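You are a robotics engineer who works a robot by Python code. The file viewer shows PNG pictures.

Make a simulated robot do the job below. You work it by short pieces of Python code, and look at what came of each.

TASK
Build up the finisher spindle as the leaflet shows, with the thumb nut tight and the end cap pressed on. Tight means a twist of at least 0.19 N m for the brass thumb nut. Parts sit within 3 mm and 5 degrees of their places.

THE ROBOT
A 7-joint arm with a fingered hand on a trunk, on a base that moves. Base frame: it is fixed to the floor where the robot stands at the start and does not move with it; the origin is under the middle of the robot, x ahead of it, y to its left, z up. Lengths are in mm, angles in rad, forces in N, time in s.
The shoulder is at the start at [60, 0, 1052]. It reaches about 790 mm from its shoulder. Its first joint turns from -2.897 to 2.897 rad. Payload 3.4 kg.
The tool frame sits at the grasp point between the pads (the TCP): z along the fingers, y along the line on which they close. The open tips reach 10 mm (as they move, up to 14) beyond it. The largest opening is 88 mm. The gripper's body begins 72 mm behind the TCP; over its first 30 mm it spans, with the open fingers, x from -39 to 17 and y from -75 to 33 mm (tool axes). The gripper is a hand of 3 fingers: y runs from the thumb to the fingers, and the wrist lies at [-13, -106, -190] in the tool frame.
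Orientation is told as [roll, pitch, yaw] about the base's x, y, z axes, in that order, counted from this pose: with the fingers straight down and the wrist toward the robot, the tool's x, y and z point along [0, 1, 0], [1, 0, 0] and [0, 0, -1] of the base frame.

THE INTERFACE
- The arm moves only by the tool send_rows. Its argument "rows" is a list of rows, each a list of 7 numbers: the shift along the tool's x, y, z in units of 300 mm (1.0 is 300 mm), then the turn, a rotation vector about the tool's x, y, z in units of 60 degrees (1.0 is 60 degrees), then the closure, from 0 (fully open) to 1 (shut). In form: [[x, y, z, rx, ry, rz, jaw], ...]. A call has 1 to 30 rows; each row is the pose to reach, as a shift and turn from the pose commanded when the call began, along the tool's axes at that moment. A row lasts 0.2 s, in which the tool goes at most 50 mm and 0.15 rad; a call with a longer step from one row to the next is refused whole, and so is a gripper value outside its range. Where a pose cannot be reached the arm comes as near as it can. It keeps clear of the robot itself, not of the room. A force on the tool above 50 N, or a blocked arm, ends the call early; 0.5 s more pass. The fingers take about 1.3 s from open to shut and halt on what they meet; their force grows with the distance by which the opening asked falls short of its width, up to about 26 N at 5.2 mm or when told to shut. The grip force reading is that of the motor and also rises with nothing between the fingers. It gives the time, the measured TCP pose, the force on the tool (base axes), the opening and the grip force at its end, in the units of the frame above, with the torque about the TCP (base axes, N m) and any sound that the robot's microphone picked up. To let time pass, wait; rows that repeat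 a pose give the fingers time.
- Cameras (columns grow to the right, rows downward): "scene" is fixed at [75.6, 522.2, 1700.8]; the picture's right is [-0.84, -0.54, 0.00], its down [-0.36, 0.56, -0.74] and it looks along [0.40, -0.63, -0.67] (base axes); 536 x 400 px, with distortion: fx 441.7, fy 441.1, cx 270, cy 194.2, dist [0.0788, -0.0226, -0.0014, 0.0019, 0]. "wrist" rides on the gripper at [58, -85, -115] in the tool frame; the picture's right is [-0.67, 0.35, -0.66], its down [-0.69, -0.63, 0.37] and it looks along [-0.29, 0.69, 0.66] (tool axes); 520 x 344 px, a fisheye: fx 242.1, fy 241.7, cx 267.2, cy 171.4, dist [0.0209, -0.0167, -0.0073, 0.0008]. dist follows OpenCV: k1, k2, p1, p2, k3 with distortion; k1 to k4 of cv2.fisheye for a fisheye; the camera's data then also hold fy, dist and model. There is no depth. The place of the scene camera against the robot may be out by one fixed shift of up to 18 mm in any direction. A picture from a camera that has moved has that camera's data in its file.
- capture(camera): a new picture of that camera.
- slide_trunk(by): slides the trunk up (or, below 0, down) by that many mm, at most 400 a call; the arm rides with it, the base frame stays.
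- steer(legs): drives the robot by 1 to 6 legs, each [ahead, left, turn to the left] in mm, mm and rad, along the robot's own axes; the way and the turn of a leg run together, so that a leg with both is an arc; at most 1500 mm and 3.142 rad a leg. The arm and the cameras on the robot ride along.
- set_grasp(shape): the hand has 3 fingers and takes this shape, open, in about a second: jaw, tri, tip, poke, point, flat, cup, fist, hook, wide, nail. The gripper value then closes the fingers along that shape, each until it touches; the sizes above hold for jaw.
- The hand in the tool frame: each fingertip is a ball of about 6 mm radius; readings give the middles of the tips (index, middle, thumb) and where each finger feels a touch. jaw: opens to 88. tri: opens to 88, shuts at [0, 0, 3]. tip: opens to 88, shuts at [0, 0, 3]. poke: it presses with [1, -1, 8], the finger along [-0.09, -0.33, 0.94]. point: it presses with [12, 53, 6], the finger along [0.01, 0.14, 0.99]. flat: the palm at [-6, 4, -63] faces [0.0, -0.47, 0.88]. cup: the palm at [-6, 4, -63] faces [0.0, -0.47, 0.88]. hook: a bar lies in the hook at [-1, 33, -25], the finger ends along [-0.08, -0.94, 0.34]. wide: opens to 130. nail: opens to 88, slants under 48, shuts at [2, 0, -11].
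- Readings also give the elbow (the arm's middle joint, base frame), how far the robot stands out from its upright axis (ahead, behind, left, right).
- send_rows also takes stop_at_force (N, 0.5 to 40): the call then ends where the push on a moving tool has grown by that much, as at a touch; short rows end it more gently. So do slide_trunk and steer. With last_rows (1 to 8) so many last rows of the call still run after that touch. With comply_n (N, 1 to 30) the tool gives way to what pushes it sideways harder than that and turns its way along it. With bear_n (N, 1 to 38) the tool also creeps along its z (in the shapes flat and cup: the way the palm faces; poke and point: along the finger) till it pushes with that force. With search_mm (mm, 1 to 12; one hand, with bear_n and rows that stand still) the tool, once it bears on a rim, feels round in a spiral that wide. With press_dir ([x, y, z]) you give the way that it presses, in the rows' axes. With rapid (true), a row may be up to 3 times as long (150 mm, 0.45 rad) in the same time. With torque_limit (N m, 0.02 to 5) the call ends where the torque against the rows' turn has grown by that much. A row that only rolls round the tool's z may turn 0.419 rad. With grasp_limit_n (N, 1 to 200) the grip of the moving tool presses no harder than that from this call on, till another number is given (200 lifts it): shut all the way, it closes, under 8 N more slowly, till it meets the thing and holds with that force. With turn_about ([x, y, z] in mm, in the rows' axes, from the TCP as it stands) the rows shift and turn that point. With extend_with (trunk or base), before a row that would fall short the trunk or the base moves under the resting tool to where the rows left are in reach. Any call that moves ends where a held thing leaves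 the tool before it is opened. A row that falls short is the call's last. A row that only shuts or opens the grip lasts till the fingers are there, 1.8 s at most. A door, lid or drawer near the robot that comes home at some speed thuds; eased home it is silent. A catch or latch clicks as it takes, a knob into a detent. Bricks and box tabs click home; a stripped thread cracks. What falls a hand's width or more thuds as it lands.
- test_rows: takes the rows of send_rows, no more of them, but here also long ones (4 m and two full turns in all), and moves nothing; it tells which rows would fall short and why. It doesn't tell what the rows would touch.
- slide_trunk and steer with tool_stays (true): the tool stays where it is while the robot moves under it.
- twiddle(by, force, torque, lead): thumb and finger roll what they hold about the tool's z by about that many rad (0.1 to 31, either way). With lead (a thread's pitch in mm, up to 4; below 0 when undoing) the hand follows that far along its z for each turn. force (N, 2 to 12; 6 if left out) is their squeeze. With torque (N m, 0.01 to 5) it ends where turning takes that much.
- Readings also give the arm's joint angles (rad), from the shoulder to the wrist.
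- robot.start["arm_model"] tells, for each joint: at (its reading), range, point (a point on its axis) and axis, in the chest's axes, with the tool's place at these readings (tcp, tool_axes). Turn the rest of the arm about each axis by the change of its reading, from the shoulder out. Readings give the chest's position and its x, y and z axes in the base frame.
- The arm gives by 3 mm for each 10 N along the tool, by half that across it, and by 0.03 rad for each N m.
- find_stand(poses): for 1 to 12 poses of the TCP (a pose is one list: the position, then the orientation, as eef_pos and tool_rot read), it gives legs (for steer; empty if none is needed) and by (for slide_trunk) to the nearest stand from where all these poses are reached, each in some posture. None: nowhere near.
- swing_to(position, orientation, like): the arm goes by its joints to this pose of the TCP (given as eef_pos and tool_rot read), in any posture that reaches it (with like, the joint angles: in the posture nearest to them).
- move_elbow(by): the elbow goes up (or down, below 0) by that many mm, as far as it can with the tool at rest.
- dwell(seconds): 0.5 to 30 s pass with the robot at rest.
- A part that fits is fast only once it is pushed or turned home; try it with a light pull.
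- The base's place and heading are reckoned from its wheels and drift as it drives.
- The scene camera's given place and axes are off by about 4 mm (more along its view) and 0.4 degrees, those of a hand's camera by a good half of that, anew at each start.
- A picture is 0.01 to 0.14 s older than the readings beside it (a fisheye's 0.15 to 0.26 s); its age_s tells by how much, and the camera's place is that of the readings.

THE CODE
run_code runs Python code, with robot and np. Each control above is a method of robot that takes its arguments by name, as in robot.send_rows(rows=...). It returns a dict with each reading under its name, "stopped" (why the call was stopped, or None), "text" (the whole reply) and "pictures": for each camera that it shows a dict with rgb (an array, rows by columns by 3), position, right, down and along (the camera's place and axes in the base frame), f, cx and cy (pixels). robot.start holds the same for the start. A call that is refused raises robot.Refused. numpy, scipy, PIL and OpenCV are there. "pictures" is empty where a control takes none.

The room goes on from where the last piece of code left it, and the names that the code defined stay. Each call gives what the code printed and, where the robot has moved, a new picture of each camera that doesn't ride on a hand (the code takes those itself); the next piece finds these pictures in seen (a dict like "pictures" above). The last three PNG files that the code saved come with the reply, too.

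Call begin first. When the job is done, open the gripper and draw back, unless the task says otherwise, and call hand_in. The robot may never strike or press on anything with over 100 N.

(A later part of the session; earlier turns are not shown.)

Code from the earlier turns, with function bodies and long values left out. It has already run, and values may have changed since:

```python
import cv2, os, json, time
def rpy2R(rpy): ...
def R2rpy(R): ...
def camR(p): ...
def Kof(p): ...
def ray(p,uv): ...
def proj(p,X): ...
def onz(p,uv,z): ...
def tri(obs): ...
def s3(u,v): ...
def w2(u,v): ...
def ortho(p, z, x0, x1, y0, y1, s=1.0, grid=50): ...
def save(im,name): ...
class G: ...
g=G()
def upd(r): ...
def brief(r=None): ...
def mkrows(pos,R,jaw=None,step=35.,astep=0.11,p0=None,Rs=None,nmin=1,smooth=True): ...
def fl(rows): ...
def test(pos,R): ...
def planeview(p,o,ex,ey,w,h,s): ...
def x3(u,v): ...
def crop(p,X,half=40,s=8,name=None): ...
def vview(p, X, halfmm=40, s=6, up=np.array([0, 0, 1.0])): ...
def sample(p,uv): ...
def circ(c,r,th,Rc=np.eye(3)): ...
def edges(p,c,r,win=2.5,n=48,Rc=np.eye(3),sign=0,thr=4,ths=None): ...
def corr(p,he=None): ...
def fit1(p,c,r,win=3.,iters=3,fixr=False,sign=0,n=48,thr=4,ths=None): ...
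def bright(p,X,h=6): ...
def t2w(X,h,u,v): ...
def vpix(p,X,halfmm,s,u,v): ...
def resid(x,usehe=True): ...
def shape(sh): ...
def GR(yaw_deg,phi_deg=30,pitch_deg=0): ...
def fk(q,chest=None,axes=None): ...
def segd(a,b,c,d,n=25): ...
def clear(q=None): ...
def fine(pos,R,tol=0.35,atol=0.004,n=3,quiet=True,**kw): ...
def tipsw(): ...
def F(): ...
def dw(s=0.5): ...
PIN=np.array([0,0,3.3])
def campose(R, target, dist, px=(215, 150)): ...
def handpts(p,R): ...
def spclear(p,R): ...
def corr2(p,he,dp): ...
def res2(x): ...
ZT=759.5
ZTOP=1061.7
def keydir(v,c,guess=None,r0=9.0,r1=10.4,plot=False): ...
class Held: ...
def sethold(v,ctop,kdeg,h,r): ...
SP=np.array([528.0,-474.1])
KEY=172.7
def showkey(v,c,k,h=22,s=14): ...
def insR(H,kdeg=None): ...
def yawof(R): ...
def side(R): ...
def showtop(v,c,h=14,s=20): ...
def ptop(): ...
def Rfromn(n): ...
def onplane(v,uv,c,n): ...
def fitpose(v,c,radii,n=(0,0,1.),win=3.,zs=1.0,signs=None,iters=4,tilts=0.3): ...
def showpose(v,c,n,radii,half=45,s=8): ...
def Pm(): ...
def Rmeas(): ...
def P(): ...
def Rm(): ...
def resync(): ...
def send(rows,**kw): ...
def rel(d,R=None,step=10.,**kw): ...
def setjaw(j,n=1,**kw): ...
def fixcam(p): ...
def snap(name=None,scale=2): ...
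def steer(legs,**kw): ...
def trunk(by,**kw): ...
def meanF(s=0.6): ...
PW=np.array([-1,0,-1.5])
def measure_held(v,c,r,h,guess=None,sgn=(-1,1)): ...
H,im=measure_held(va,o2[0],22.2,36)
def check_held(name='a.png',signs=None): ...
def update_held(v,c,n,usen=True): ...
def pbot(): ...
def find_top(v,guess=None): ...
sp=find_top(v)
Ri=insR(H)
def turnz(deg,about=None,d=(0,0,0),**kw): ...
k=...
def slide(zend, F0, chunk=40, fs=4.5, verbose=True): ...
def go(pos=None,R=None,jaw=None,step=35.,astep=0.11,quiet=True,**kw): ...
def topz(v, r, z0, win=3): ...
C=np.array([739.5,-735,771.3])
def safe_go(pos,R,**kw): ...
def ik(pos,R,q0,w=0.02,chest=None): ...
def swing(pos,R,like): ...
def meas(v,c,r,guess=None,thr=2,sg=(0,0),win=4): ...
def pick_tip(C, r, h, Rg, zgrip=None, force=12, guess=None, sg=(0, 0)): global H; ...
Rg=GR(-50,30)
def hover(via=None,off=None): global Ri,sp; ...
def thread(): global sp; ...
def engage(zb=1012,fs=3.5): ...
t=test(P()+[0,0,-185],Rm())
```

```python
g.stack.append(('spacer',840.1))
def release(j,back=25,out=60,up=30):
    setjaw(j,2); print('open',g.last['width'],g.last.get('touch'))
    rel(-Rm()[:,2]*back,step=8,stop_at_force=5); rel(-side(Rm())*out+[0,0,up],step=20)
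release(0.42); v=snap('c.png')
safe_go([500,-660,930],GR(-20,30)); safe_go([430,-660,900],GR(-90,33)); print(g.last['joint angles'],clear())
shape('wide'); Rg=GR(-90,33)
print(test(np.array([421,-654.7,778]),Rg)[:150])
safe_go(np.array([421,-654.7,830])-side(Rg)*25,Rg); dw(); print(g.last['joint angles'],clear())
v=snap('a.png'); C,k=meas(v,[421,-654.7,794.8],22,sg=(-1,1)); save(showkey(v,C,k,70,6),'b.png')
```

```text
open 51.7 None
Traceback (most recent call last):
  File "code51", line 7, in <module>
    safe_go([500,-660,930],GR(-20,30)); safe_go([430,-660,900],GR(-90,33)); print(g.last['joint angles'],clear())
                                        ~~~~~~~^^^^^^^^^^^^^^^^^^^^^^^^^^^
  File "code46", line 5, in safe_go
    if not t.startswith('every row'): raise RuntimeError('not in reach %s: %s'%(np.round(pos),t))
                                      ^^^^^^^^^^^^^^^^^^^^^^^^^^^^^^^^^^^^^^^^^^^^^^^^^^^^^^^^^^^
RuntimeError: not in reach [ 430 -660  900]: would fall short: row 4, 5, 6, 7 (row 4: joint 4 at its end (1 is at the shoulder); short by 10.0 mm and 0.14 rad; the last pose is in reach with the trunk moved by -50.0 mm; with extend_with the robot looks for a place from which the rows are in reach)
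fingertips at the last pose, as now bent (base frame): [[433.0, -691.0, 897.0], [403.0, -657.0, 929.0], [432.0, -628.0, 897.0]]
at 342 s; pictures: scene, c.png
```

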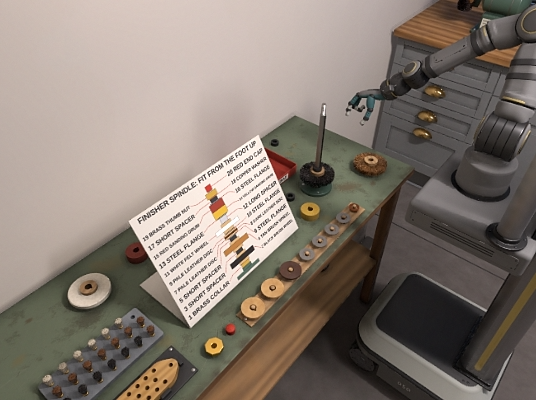

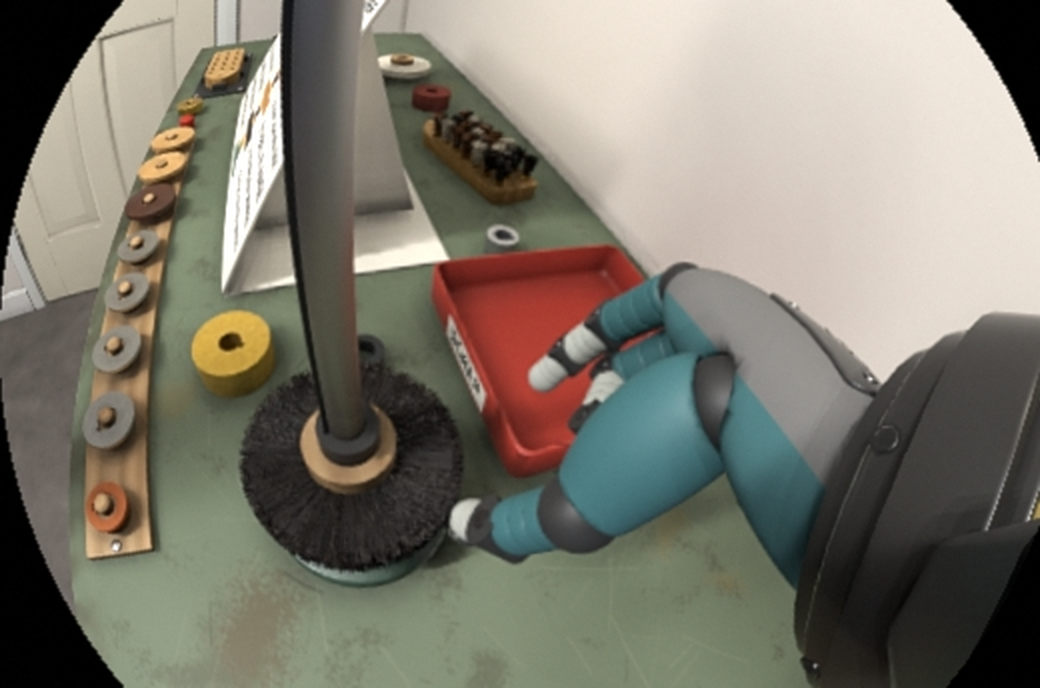

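```python
Rg=GR(-105,33)
safe_go([520,-720,920],GR(-40,33)); safe_go([510,-720,900],Rg); print(g.last['joint angles'],clear())
shape('wide')
print(test(np.array([421,-654.7,778]),Rg)[:150])
safe_go(np.array([421,-654.7,835])-side(Rg)*15,Rg); dw(); print(g.last['joint angles'],clear())
v=snap('a.png'); C,k=meas(v,[421,-654.7,794.8],22,sg=(-1,1)); save(showkey(v,C,k,70,6),'b.png')
```

```text
[0.77, 0.614, 0.983, 2.145, 1.499, -1.199, -0.002] {'fore': 152, 'wr': 152, 'elbow': array([ 218., -698., 1256.]), 'wrist': array([ 427., -588., 1052.])}
every row is in reach
fingertips at the last pose, as now bent (base frame): [[401.0, -721.0, 790.0], [393.0, -716.0, 779.0], [433.0, -586.0, 786.0]]
[0.604, 0.707, 0.965, 2.494, 1.415, -1.353, 0.49] {'fore': 209, 'wr': 207, 'elbow': array([ 248., -688., 1240.]), 'wrist': array([ 324., -520.,  987.])}
  rim [ 420.72 -654.35  794.8 ] 22.11 1.0 bore [ 420.75 -654.24] 8.22 0.94 key [53.0, 26.0, 71.0]
at 350 s; pictures: scene, a.png, b.png
```

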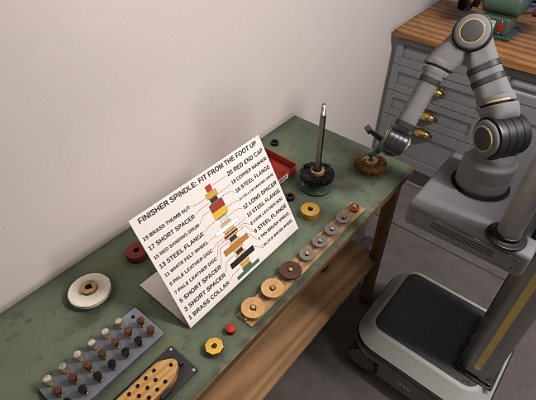

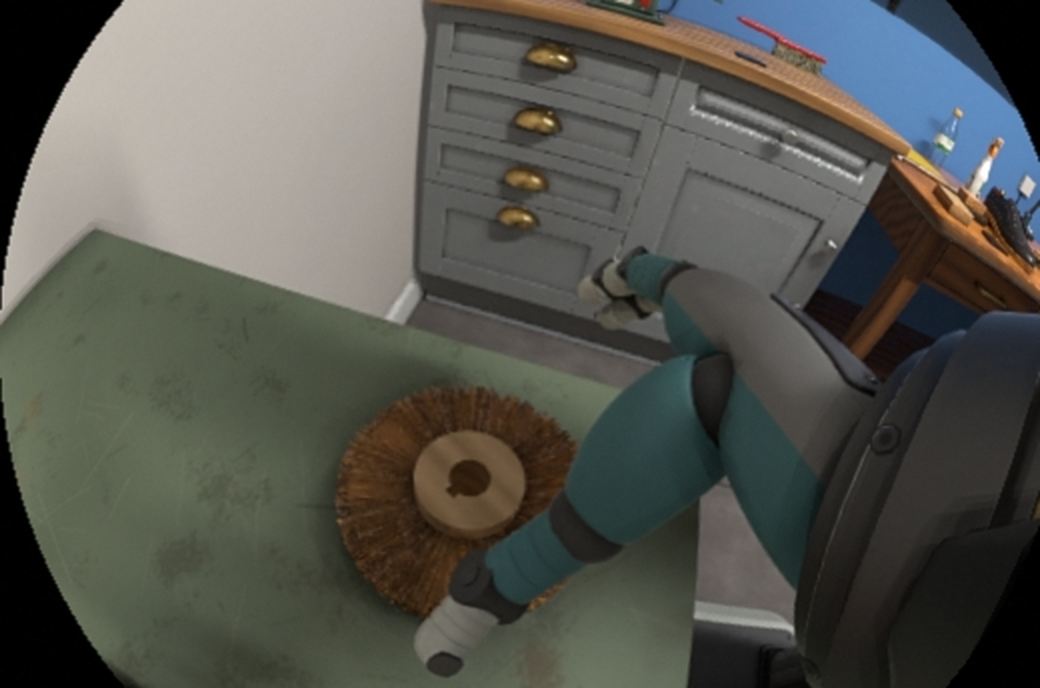

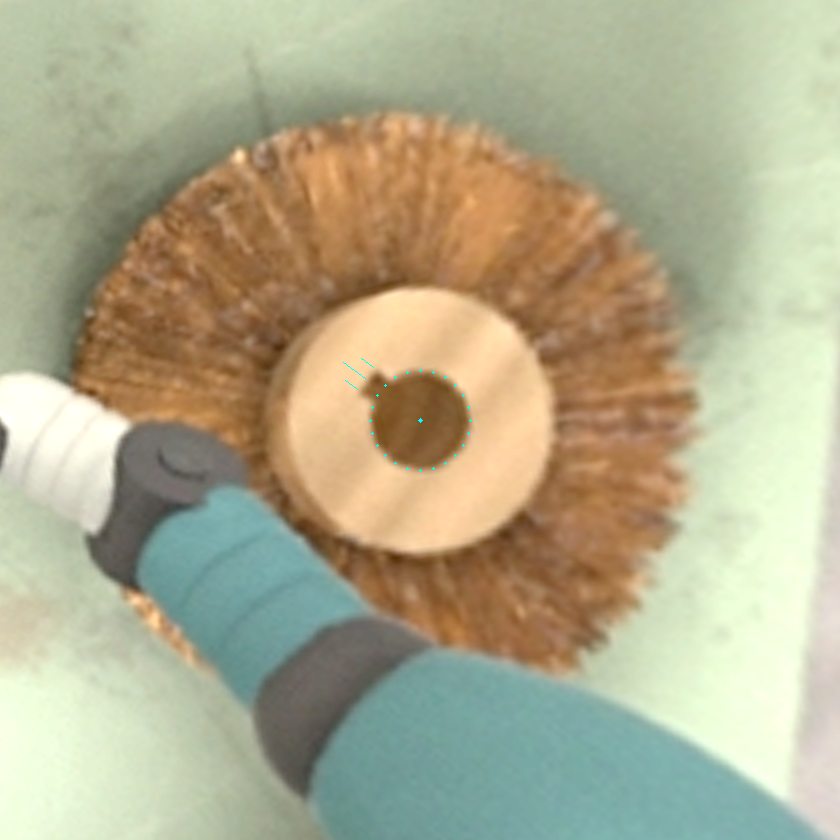

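```python
def pick_wheel(C,Rg,zmid,h,force=14):
    global H
    Cw=np.r_[C[:2],zmid]
    go(Cw+[0,0,30]-Rg@PW,Rg,step=20)
    r=go(Cw-Rg@PW,Rg,step=4,stop_at_force=3); dw()
    C,k=meas(snap(),C,22,sg=(-1,1)); d=C-(P()+Rm()@PW); d[2]=0; print('  off',d)
    if np.linalg.norm(d)>0.7: rel(d)
    setjaw(1.0,2,grasp_limit_n=force); r=dw(); brief(); print('  ',r['fingertips'],r.get('touch'))
    v=snap(); C,k=meas(v,C,22,k,sg=(-1,1)); H=sethold(v,C,k,h,22.0); save(showkey(v,C,k,27,11),'b.png')
    rel([0,0,20],step=5); r=dw(); print('  ',r['width'],r.get('touch'))
    return check_held('a.png')
v,c,n=pick_wheel(C,Rg,776.5,35.7)
```

```text
rim [ 420.84 -654.91  794.8 ] 22.1 0.96 bore [ 420.84 -654.79] 8.25 0.92 key [52.5, 25.0, 82.0]
  off [ 0.04 -0.62  0.  ]
t 355.7 pos [423.0, -653.4, 776.6] rot [0.58, 0.004, -1.832] F [-0.3, 1.1, 3.5] T [0.08, 0.0, -0.02] w 101.6 gf 14.1 stop None
   [[5.8, 55.6, -2.1], [-8.7, 55.7, 0.3], [1.9, -60.3, -4.1]] [[6.0, 52.3, -7.9], [-8.9, 51.1, 1.0], [0.7, -55.0, -11.8]]
  rim [ 421.9  -652.52  794.8 ] 21.96 0.88 bore [ 421.99 -652.53] 8.19 0.94 key [54.0, 24.0, 77.0]
held top [  9.5   -1.95 -16.45] up [ 0.54  0.   -0.84] key [ 0.3  -0.93  0.2 ]
   99.1 [[6.5, 50.4, -7.4], [-9.4, 51.1, 2.0], [-0.3, -55.1, -10.4]]
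shift [ 0.48  0.34 -1.79] tilt deg [0.52 0.37] was [-0.02 -0.03] inl 0.88
at 358 s; pictures: scene, b.png, a.png
```

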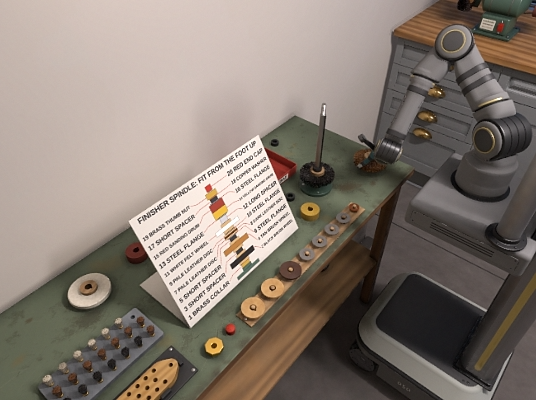

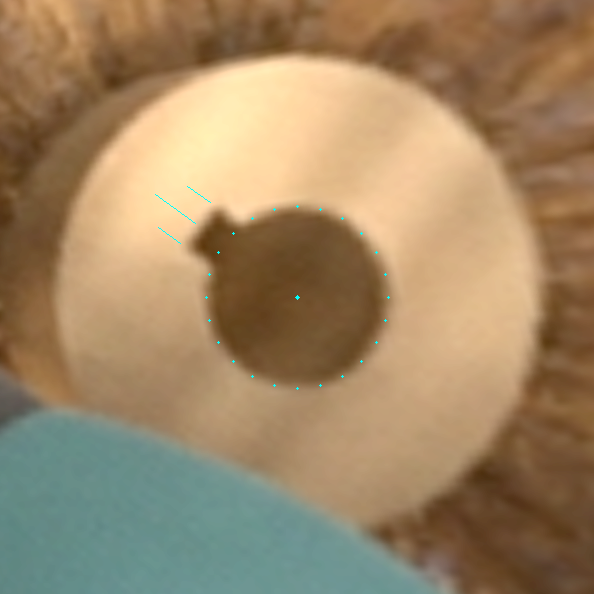

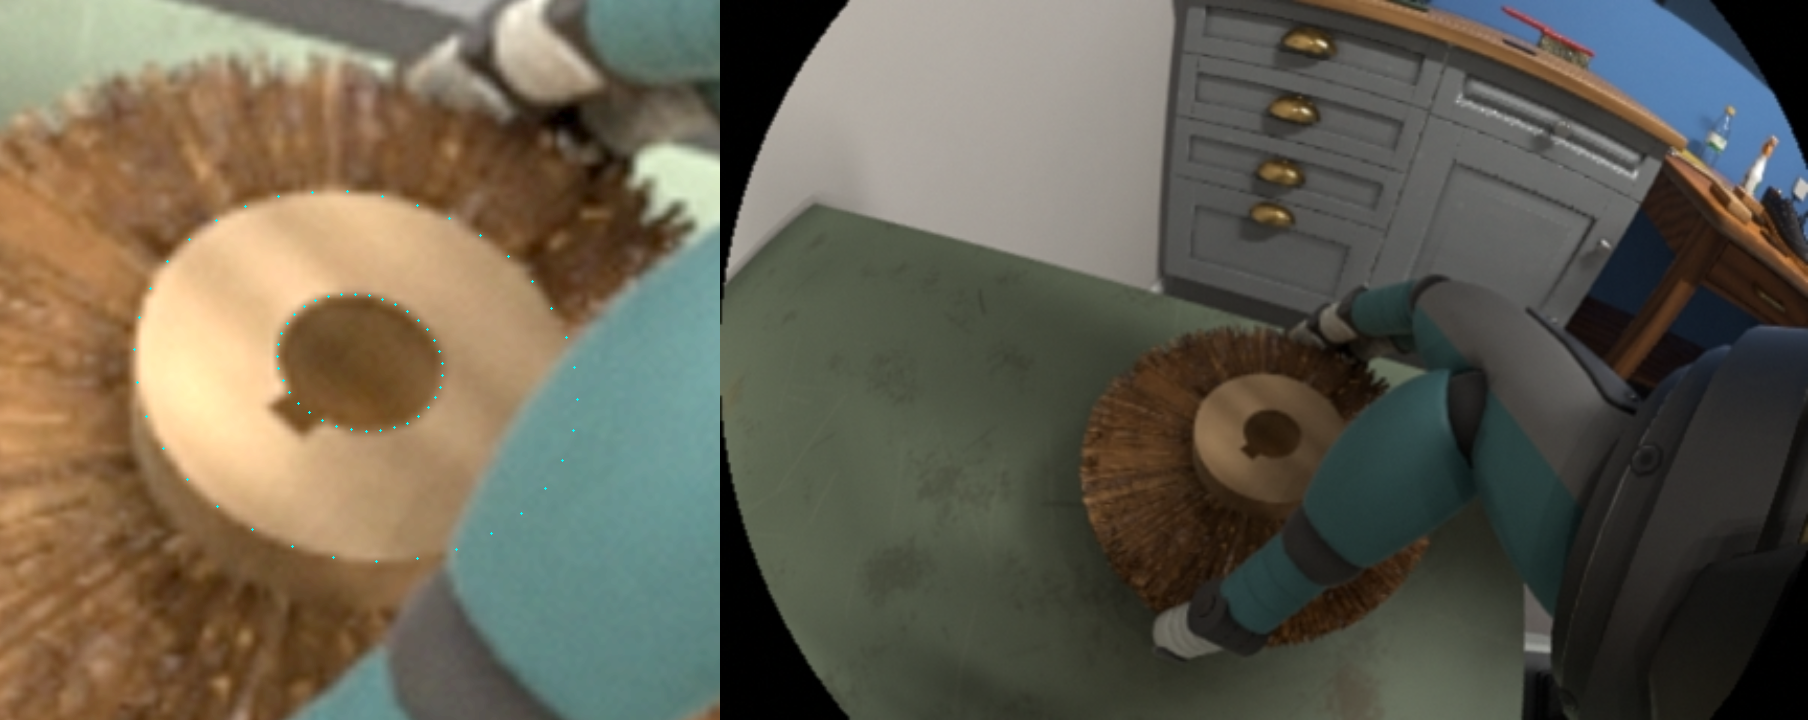

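```python
update_held(v,c,n); Ri=insR(H)
safe_go([510,-700,805],Rg); safe_go([540,-690,805],GR(-45,33)); safe_go([540,-680,805],Ri); dw(); print(g.last['joint angles'],g.last['width'])
v,c,n=check_held(None); assert np.linalg.norm(c-ptop())<3.5
update_held(v,c,n)
v,c,n=hover([540,-620,1100],off=72); update_held(v,c,n); Ri=insR(H); print(keydir(v,c,KEY),g.last['width'])
if thread(): print(engage())
```

```text
[1.223, 1.405, 1.133, 1.592, -0.478, 0.651, -0.483] 98.6
shift [ 0.14  0.98 -1.46] tilt deg [-0.27  2.85] was [-0.09 -0.12] inl 0.94
insert yaw 13.7
shift [ 0.09  0.16 -0.73] tilt deg [-0.37  1.67] was [0.02 0.08] inl 0.89
spindle [ 526.92 -472.74 1061.7 ] 0.88
[1.203, 0.789, 1.559, 1.67, -0.168, 0.819, 0.019]
(np.float64(173.0), np.int64(24), 204) 98.6
on thread: part moved [-0.37  0.16 -0.03] inl 0.87 spindle-part [ 2.12 -0.75] 1.0 key [172.5, 23.0, 179.0]
engage [ 0.3 -1.4 -0.6] [ 528.17 -473.14 1012.03]
True
at 379 s; pictures: scene, a.png, b.png
```

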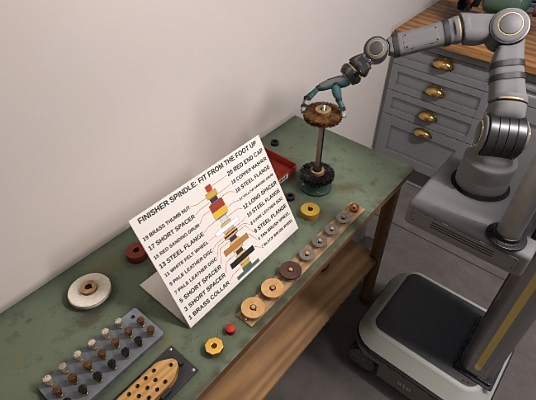

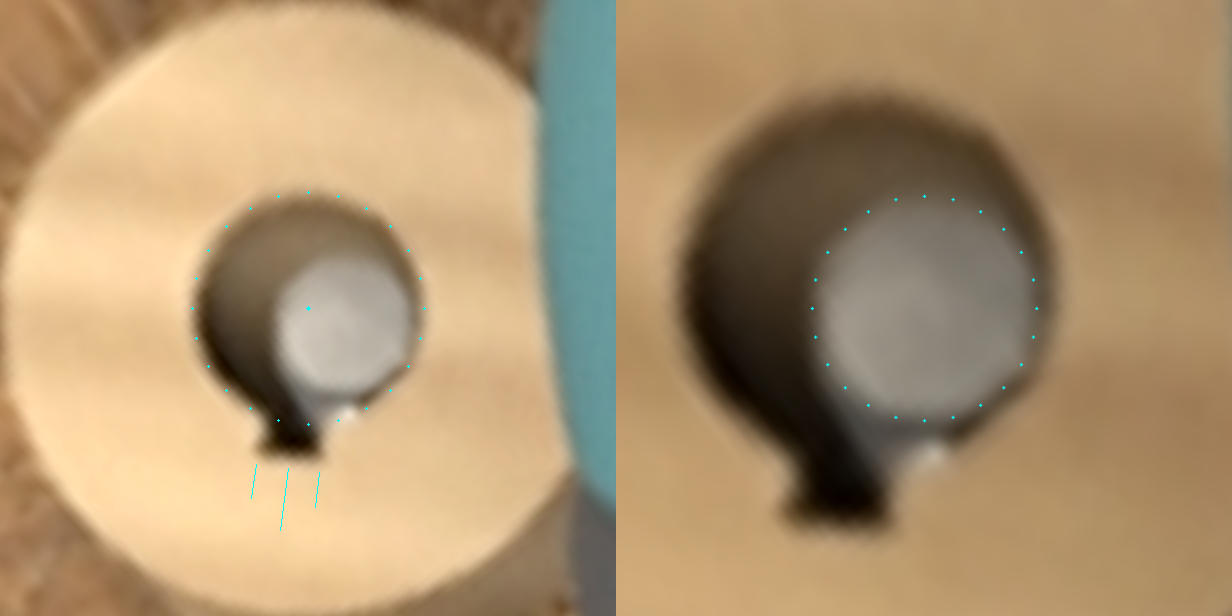

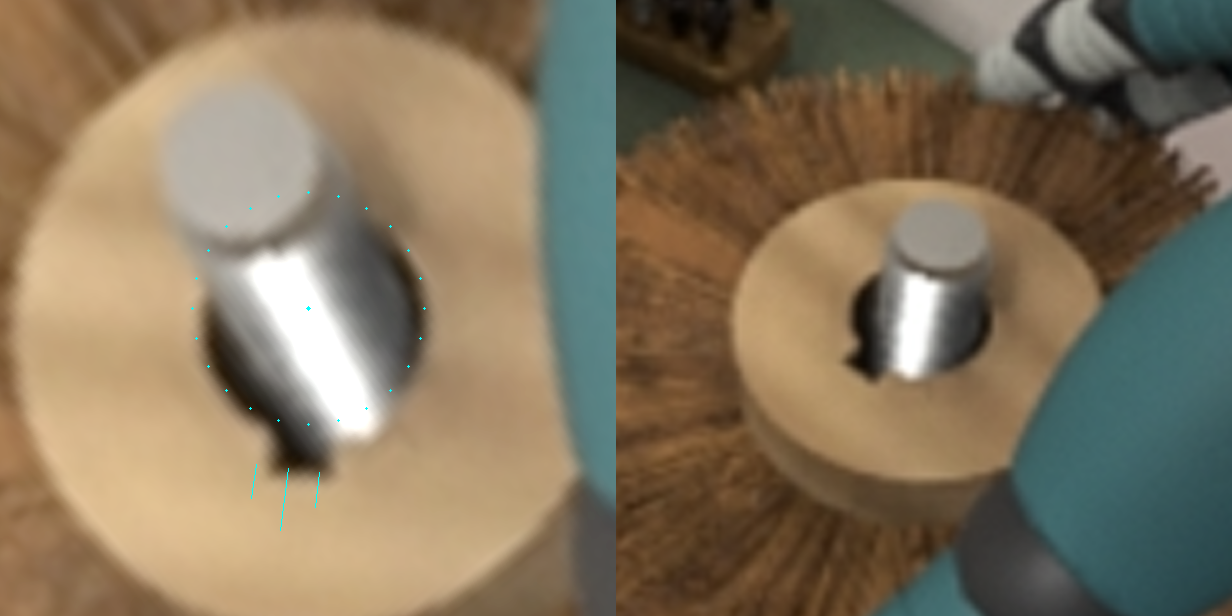

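```python
t=test(P()+[0,0,-175],Rm()); print(t[:100]); assert t.startswith('every')
def slide(zend,F0,chunk=45,fs=4.5,verbose=True):
    nst=0
    while True:
        left=ptop()[2]-zend
        if left<0.5: return 'end'
        near=left<=17
        dz=min(chunk,left-14) if not near else left
        r=go(P()+[0,0,-dz],None,step=1.5 if near else 5,stop_at_force=fs); f=meanF()-F0
        if verbose: print(' z %.1f'%ptop()[2],'F',f,'w',g.last['width'],'stop' if r['stopped'] else '')
        if r['stopped']:
            nst+=1
            if f[2]>2 or nst>=3 or (nst>=2 and near): return 'stop'
        if np.linalg.norm(f[:2])>1.2: rel(np.r_[np.clip(f[:2]*0.25,-0.7,0.7),0])
print(slide(840.1+36-6,np.array([0,0,-0.8]))); print(ptop(),clear(),g.last['touch']); vs=snap('a.png')
```

```text
every row is in reach
fingertips at the last pose, as now bent (base frame): [[582.0, -453.0, 861.0]
 z 1002.5 F [ 0.3 -0.7  0.1] w 98.4 
 z 957.5 F [-0.5 -0.8  0.1] w 98.4 
 z 912.5 F [-0.7 -0.9  0.2] w 98.4 
 z 884.2 F [ 0.4 -1.3  0.6] w 98.4 
  [stop] [530.8, -472.1, 863.0] [0.0, -1.0, 1.4] stopped in row 7: the force on the tool changed by as much as was asked; th
 z 877.9 F [ 0.2 -0.8  1.6] w 99.0 stop
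  [stop] [530.7, -472.4, 862.6] [0.4, -1.2, 2.1] stopped in row 4: the force on the tool changed by as much as was asked; th
 z 877.5 F [ 0.4 -0.1  2.9] w 99.0 stop
stop
[ 528.57 -473.34  877.53] {'fore': 162, 'wr': 109, 'elbow': array([ 240., -775., 1165.]), 'wrist': array([ 460., -621., 1005.])} [[5.2, 50.7, -2.0], [-9.8, 51.7, 2.2], [1.0, -57.5, -6.0]]
at 395 s; pictures: scene, a.png
```

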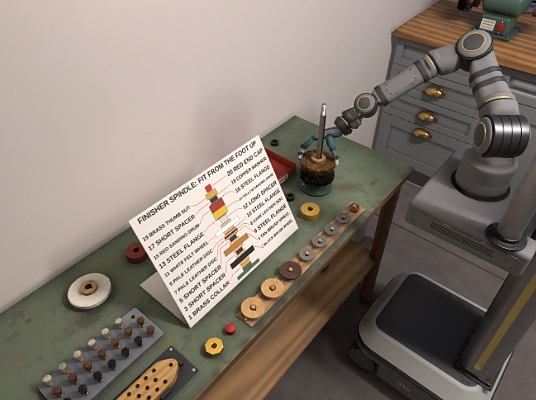

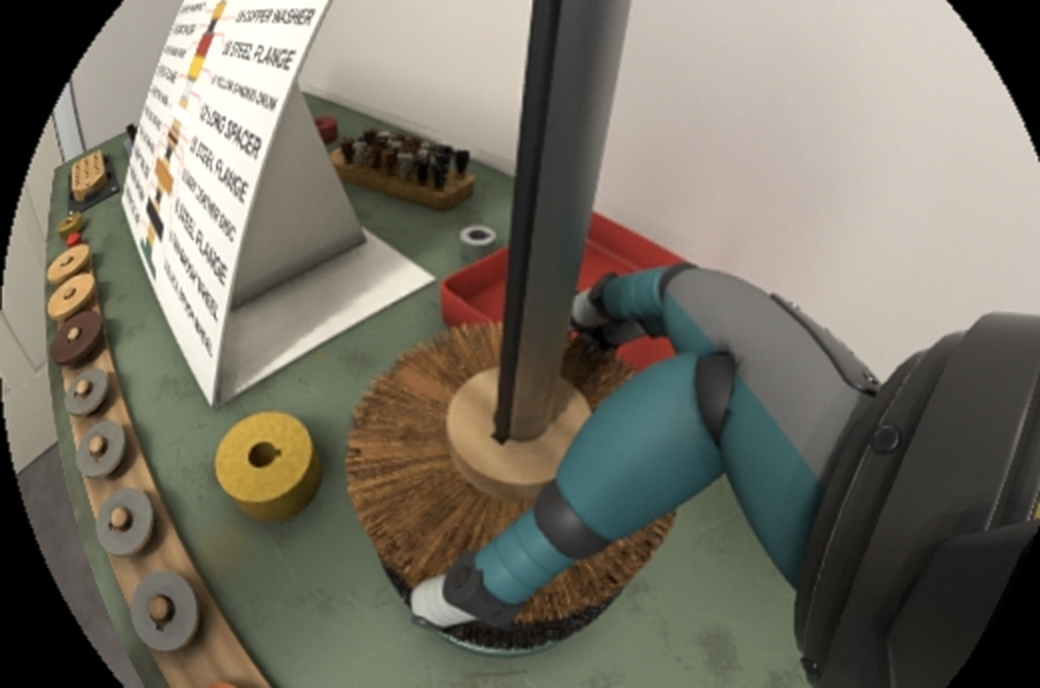

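```python
g.stack.append(('tan',876.2))
release(0.0,out=50,up=25); dw(); v=snap(); print(topz(v,22.0,876))
safe_go([590,-660,930],GR(-10,30)); shape('tip'); setjaw(0.42,2)
Rg=GR(-40,30)
safe_go([720,-620,860],Rg); print(g.last['joint angles'],clear())
v,c,n=pick_tip([760.5,-597,771.3],14.5,12,Rg); print(g.last['joint angles'],clear())
```

```text
open 129.2 None
(array([ 528.32, -473.78,  877.18]), np.float64(0.9230769230769231))
[-0.04, 0.887, -0.024, 1.384, 0.066, 0.07, 0.723] {'fore': 155, 'wr': 167, 'elbow': array([ 315., -607., 1191.]), 'wrist': array([ 573., -635., 1017.])}
  rim [ 761.69 -596.52  771.3 ] 14.64 0.88 bore [ 761.6  -596.58] 8.23 0.94 key [-3.0, 26.0, 53.0]
  [stop] [761.4, -598.9, 770.4] [-0.5, -0.3, 1.7] stopped in row 8: the force on the tool changed by as much as was asked; th
  touch at pinch z 767.5454791071797
  rim [ 761.85 -596.57  771.3 ] 14.54 0.81 bore [ 761.99 -596.58] 8.2 0.94 key [-2.0, 24.0, 43.0]
  off [0.27 0.27 0.  ]
t 414.0 pos [760.1, -598.3, 770.9] rot [0.529, 0.0, -0.697] F [-0.1, 0.0, -0.8] T [-0.02, -0.01, 0.0] w 24.1 gf 11.9 stop None
   [[-0.1, 15.6, 2.6], [-7.3, -1.0, -48.1], [-0.6, -20.8, 3.0]] [[0.0, 13.5, 2.6], None, [0.9, -16.1, 2.7]]
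  rim [ 761.1  -596.15  771.3 ] 14.39 0.71 bore [ 760.93 -596.17] 8.22 0.94 key [-4.0, 24.0, 39.0]
held top [ 1.62 -0.95  0.71] up [ 0.5  -0.   -0.86] key [0.51 0.81 0.29]
   24.1 [[0.6, 13.4, 2.8], None, [0.7, -15.7, 2.6]]
shift [ 0.54 -0.23 -0.76] tilt deg [0.16 0.29] was [-0.01 -0.  ] inl 0.72
[-0.129, 1.211, -0.105, 1.03, 0.117, 0.096, 0.778] {'fore': 131, 'wr': 163, 'elbow': array([ 348., -589., 1113.]), 'wrist': array([ 613., -613.,  948.])}
at 416 s; pictures: scene, b.png, a.png
```

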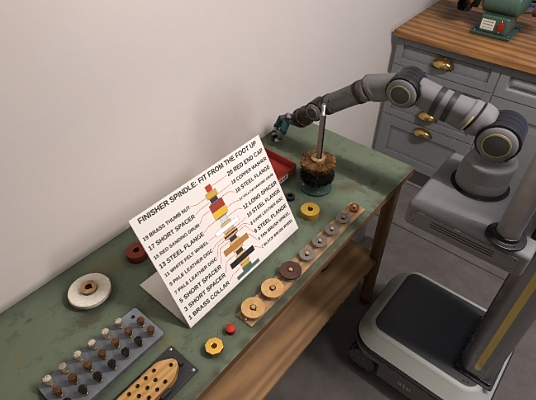

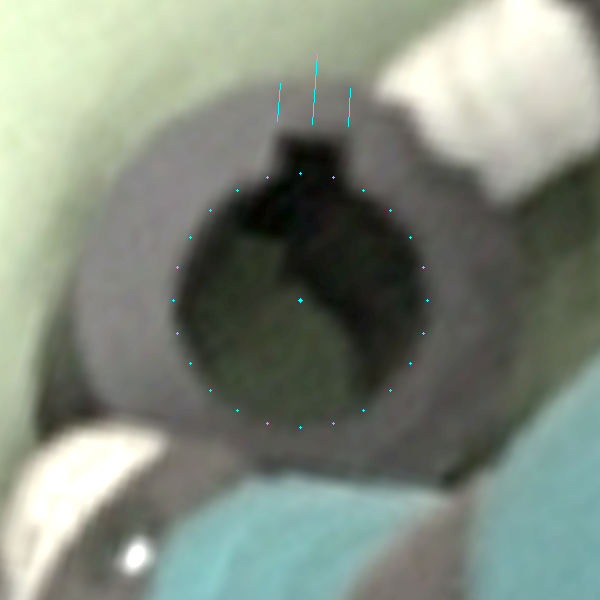

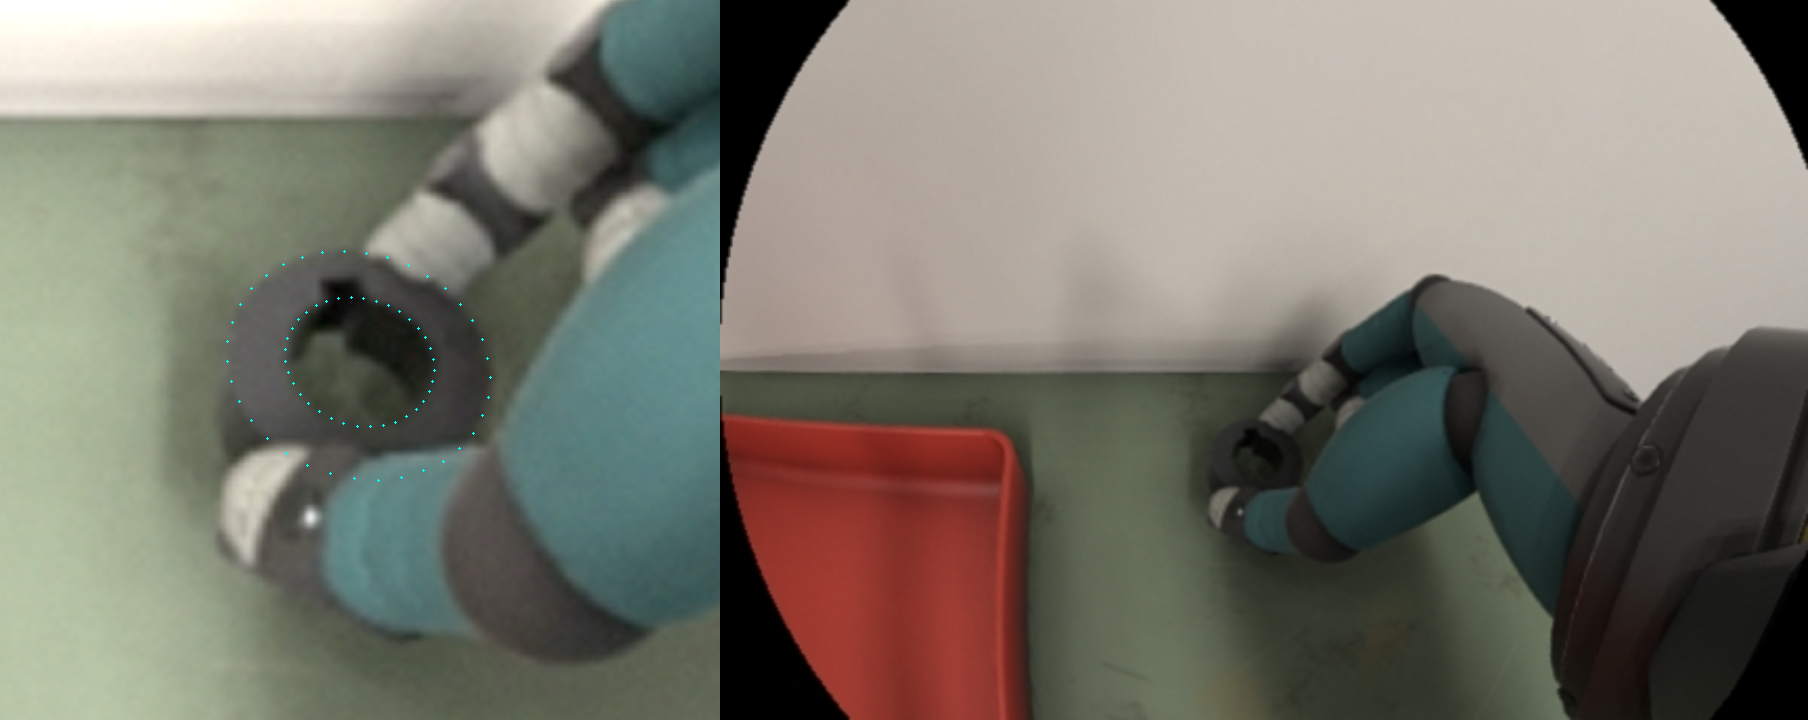

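```python
def put_down(xy,R,ztable=ZT,j=0.42):
    safe_go(np.r_[xy,ztable+H.h+15]-R@H.top,R)
    go(np.r_[xy,ztable+H.h-4]-R@H.top,R,step=1.5,stop_at_force=2.5); c=ptop(); k=Rm()@H.key
    setjaw(j,2); rel([0,0,35],step=10); print('put',c,np.degrees(np.arctan2(k[1],k[0]))); return c
safe_go([650,-670,810],GR(-20,30))
c=put_down([550,-680],GR(45,30)); print(g.last['joint angles'])
safe_go([550,-690,830],GR(-15,30)); Rg=GR(-72,30); safe_go([550,-685,820],Rg); print(g.last['joint angles'],clear())
v,c,n=pick_tip([c[0],c[1],771.3],14.5,12,Rg); print(g.last['joint angles'],clear())
```

```text
[stop] [551.5, -680.3, 771.3] [0.5, -0.2, 1.9] stopped in row 13: the force on the tool changed by as much as was asked; t
put [ 549.87 -679.93  771.51] 80.93900081339329
[0.909, 1.513, 1.199, 1.072, -0.489, 1.232, -0.89]
[0.309, 0.586, 0.358, 2.154, 1.025, -0.627, 0.086] {'fore': 180, 'wr': 180, 'elbow': array([ 252., -648., 1241.]), 'wrist': array([ 418., -617.,  978.])}
  rim [ 549.58 -680.29  771.3 ] 14.44 0.9 bore [ 549.67 -680.3 ] 8.19 0.92 key [82.5, 23.0, 35.0]
  [stop] [549.6, -680.8, 770.7] [0.2, 0.1, 1.0] stopped in row 8: the force on the tool changed by as much as was asked; th
  touch at pinch z 767.8399326561531
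  rim [ 549.93 -681.41  771.3 ] 14.68 0.85 bore [ 550.14 -681.19] 8.22 0.96 key [81.5, 23.0, 31.0]
  off [ 0.2  -0.99  0.  ]
t 439.6 pos [547.6, -681.5, 770.9] rot [0.521, 0.001, -1.257] F [0.2, 0.0, 0.0] T [0.01, 0.01, 0.01] w 26.1 gf 12.3 stop None
   [[-0.2, 16.4, 2.9], [-7.7, -3.0, -48.9], [-0.4, -20.2, 2.7]] [[0.3, 13.5, 3.1], None, [-1.6, -15.5, 2.5]]
  rim [ 549.19 -680.49  771.3 ] 14.42 0.73 bore [ 549.14 -680.34] 8.21 0.9 key [83.0, 22.0, 20.0]
held top [ 1.13 -0.96  0.65] up [ 0.5  -0.   -0.87] key [ 0.37 -0.91  0.21]
   26.1 [[0.6, 12.8, 3.5], None, [-0.6, -15.9, 1.8]]
shift [ 0.21 -0.41 -0.74] tilt deg [0.75 0.74] was [ 0.02 -0.02] inl 0.71
[0.293, 0.686, 0.344, 2.133, 0.929, -0.681, 0.178] {'fore': 179, 'wr': 179, 'elbow': array([ 270., -653., 1223.]), 'wrist': array([ 416., -614.,  949.])}
at 441 s; pictures: scene, b.png, a.png
```

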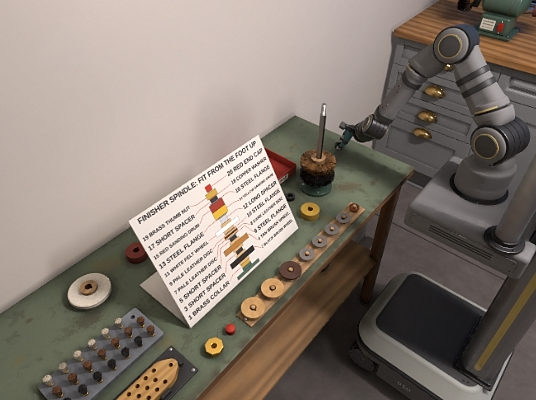

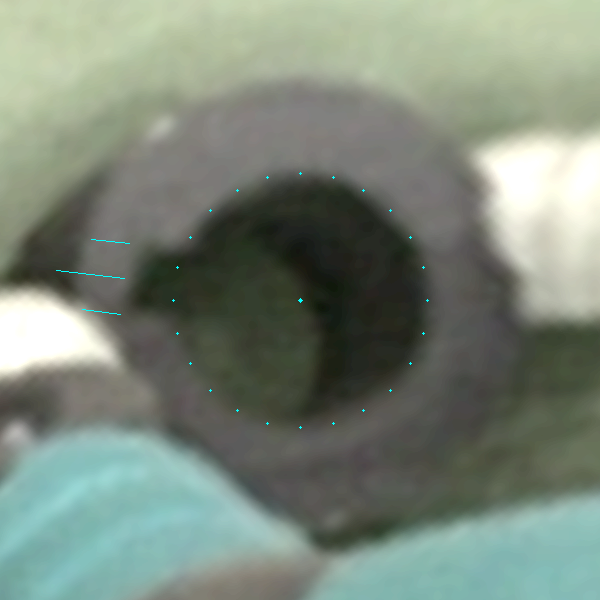

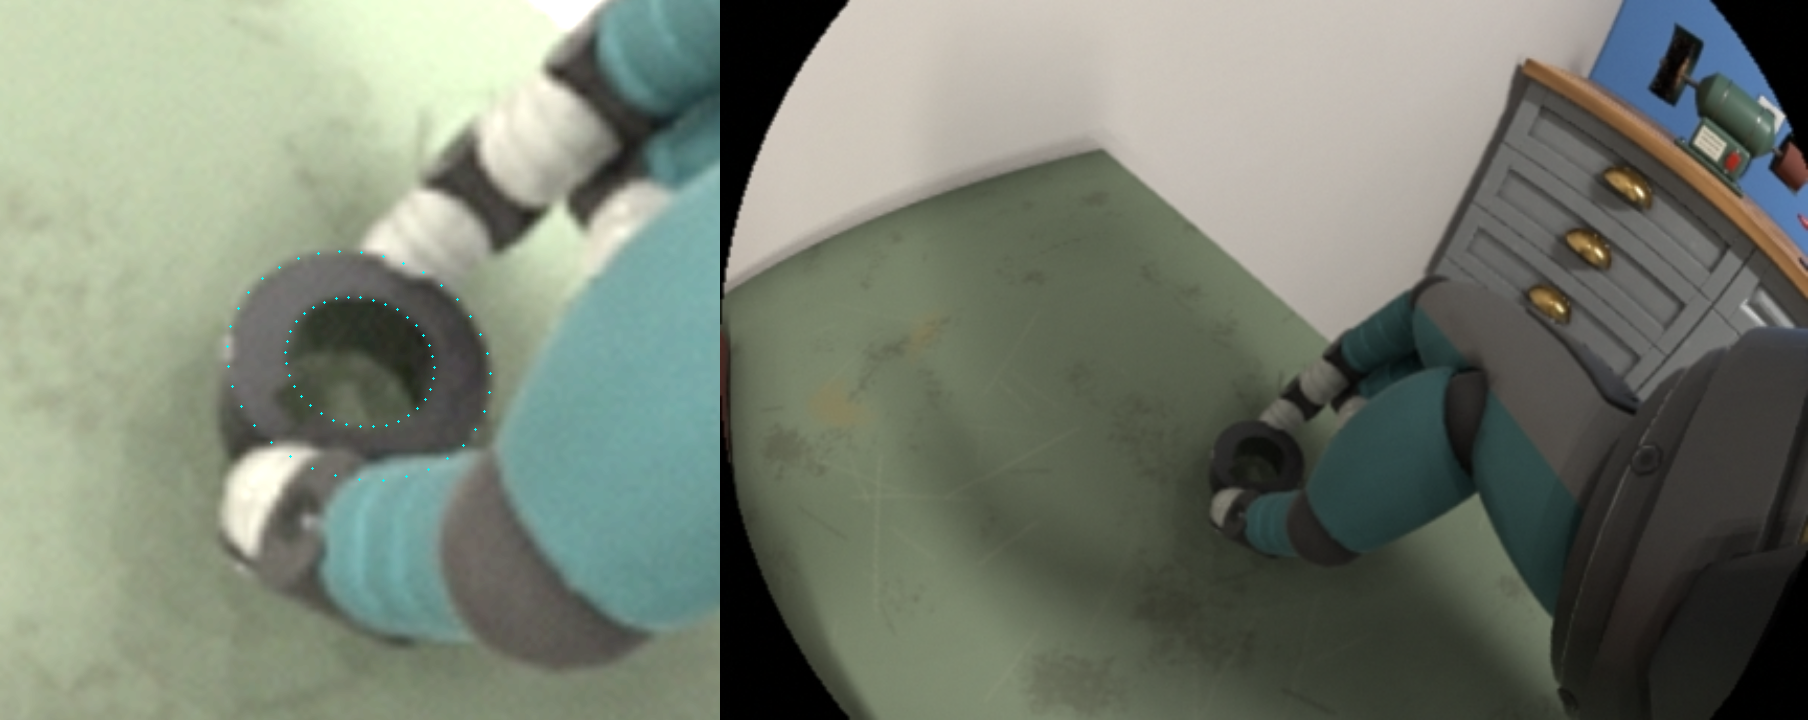

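```python
safe_go([570,-680,900],GR(-10,30)); v,c,n=hover([560,-600,1110])
if thread() and engage():
    t=test(P()+[0,0,-140],Rm()); assert t.startswith('every'),t
    print(slide(876.2+12-6,np.array([0,0,-0.1]))); print(ptop(),clear(),g.last['touch']); vs=snap('c.png')
```

```text
insert yaw 17.7
shift [ 0.7  -0.15 -0.4 ] tilt deg [-0.56  0.1 ] was [ 0.06 -0.08] inl 0.76
spindle [ 528.57 -473.16 1061.7 ] 0.92
[1.15, 0.689, 1.573, 1.696, -0.18, 0.805, 0.024]
on thread: part moved [ 1.15 -0.43 -0.55] inl 0.74 spindle-part [-1.82 -0.63] 1.0 key [-175.5, 13.0, 68.0]
engage [-0.4 -0.3  0. ] [ 527.9  -473.62 1012.1 ]
 z 979.2 F [ 0.4 -0.3 -0.4] w 25.2 
 z 934.4 F [-0.4  0.   0.2] w 25.2 
 z 896.4 F [-0.7  1.1  1.2] w 25.2 
  [stop] [528.7, -475.0, 888.6] [0.7, 1.1, 1.7] stopped in row 9: the force on the tool changed by as much as was asked; th
 z 888.1 F [0.4 0.1 1.4] w 24.7 stop
  [stop] [528.8, -474.7, 888.2] [1.5, 0.0, 3.3] stopped in row 4: the force on the tool changed by as much as was asked; th
 z 887.7 F [0.2 0.  3.2] w 25.4 stop
stop
[ 528.29 -473.68  887.65] {'fore': 150, 'wr': 101, 'elbow': array([ 227., -751., 1197.]), 'wrist': array([ 460., -608., 1046.])} [[0.2, 12.7, 2.7], None, [1.6, -15.5, 2.4]]
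at 472 s; pictures: scene, a.png, b.png, c.png
```

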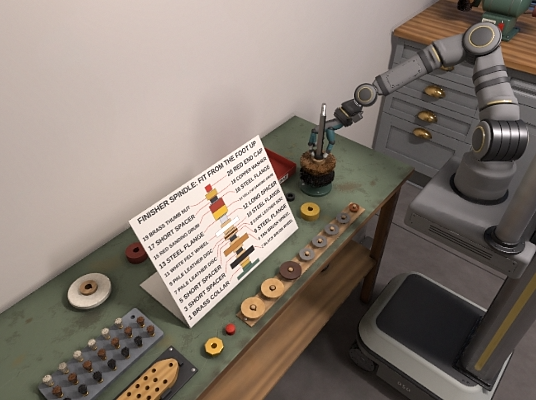

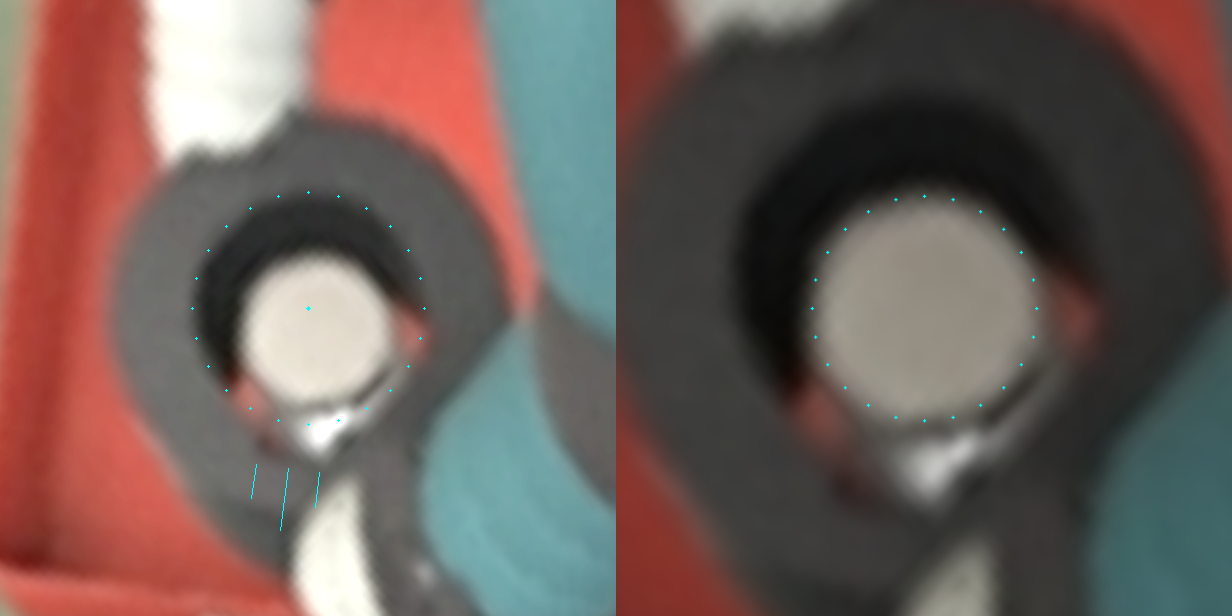

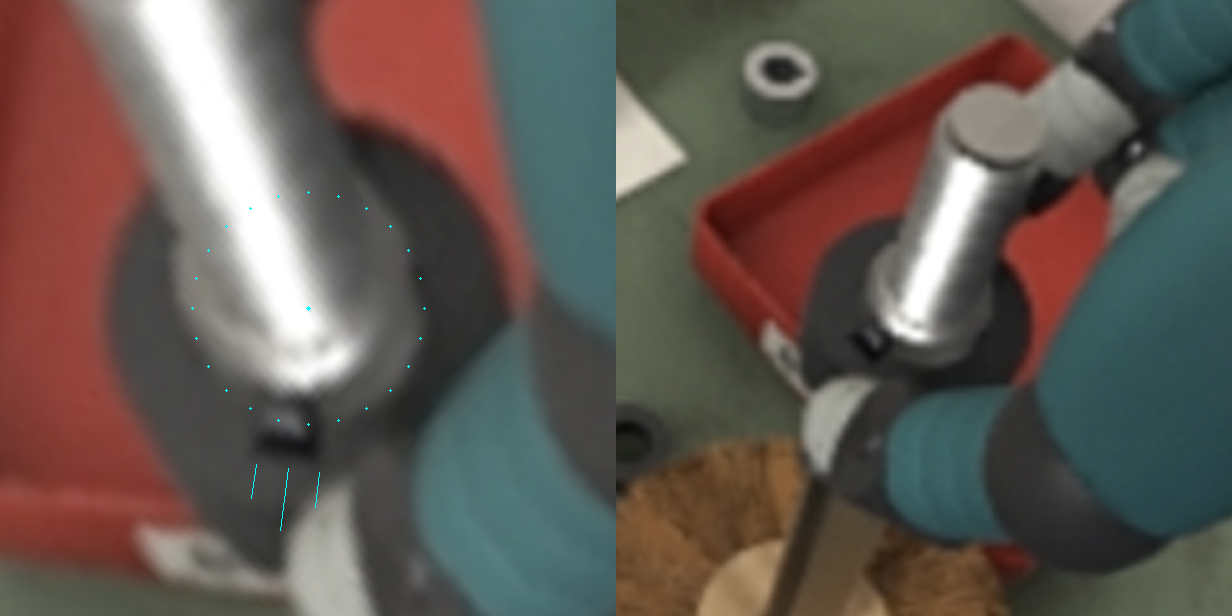

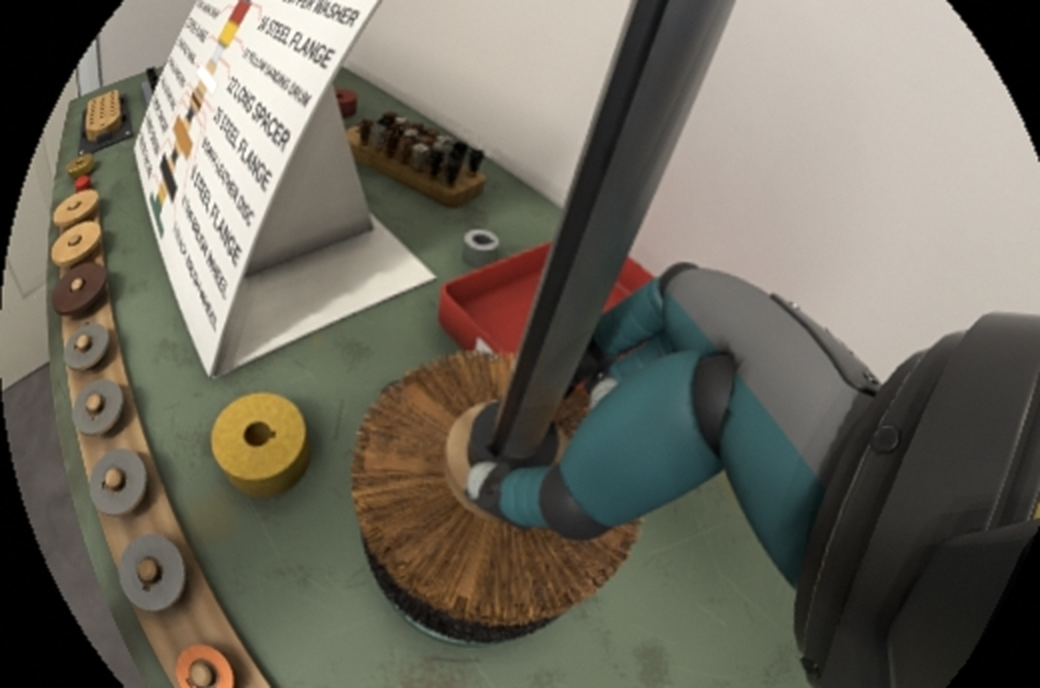

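```python
g.stack.append(('spacer',887.8))
release(0.42,up=10)
safe_go([470,-570,880],GR(10,20)); dw(); u1=snap('a.png',3)
safe_go([420,-540,870],GR(10,0)); 
safe_go([400,-470,840],GR(0,0)); dw(); u2=snap('b.png',3); print(g.last['joint angles'],clear())
```

```text
open 50.3 None
Traceback (most recent call last):
  File "code59", line 5, in <module>
    safe_go([420,-540,870],GR(10,0));
    ~~~~~~~^^^^^^^^^^^^^^^^^^^^^^^^^
  File "code46", line 5, in safe_go
    if not t.startswith('every row'): raise RuntimeError('not in reach %s: %s'%(np.round(pos),t))
                                      ^^^^^^^^^^^^^^^^^^^^^^^^^^^^^^^^^^^^^^^^^^^^^^^^^^^^^^^^^^^
RuntimeError: not in reach [ 420 -540  870]: would fall short: row 2 (row 2: joint 4 at its end (1 is at the shoulder); short by 6.0 mm and 0.035 rad; the last pose is in reach with the trunk moved by -50.0 mm; with extend_with the robot looks for a place from which the rows are in reach)
fingertips at the last pose, as now bent (base frame): [[451.0, -534.0, 866.0], [418.0, -547.0, 909.0], [389.0, -545.0, 867.0]]
at 478 s; pictures: scene, a.png
```

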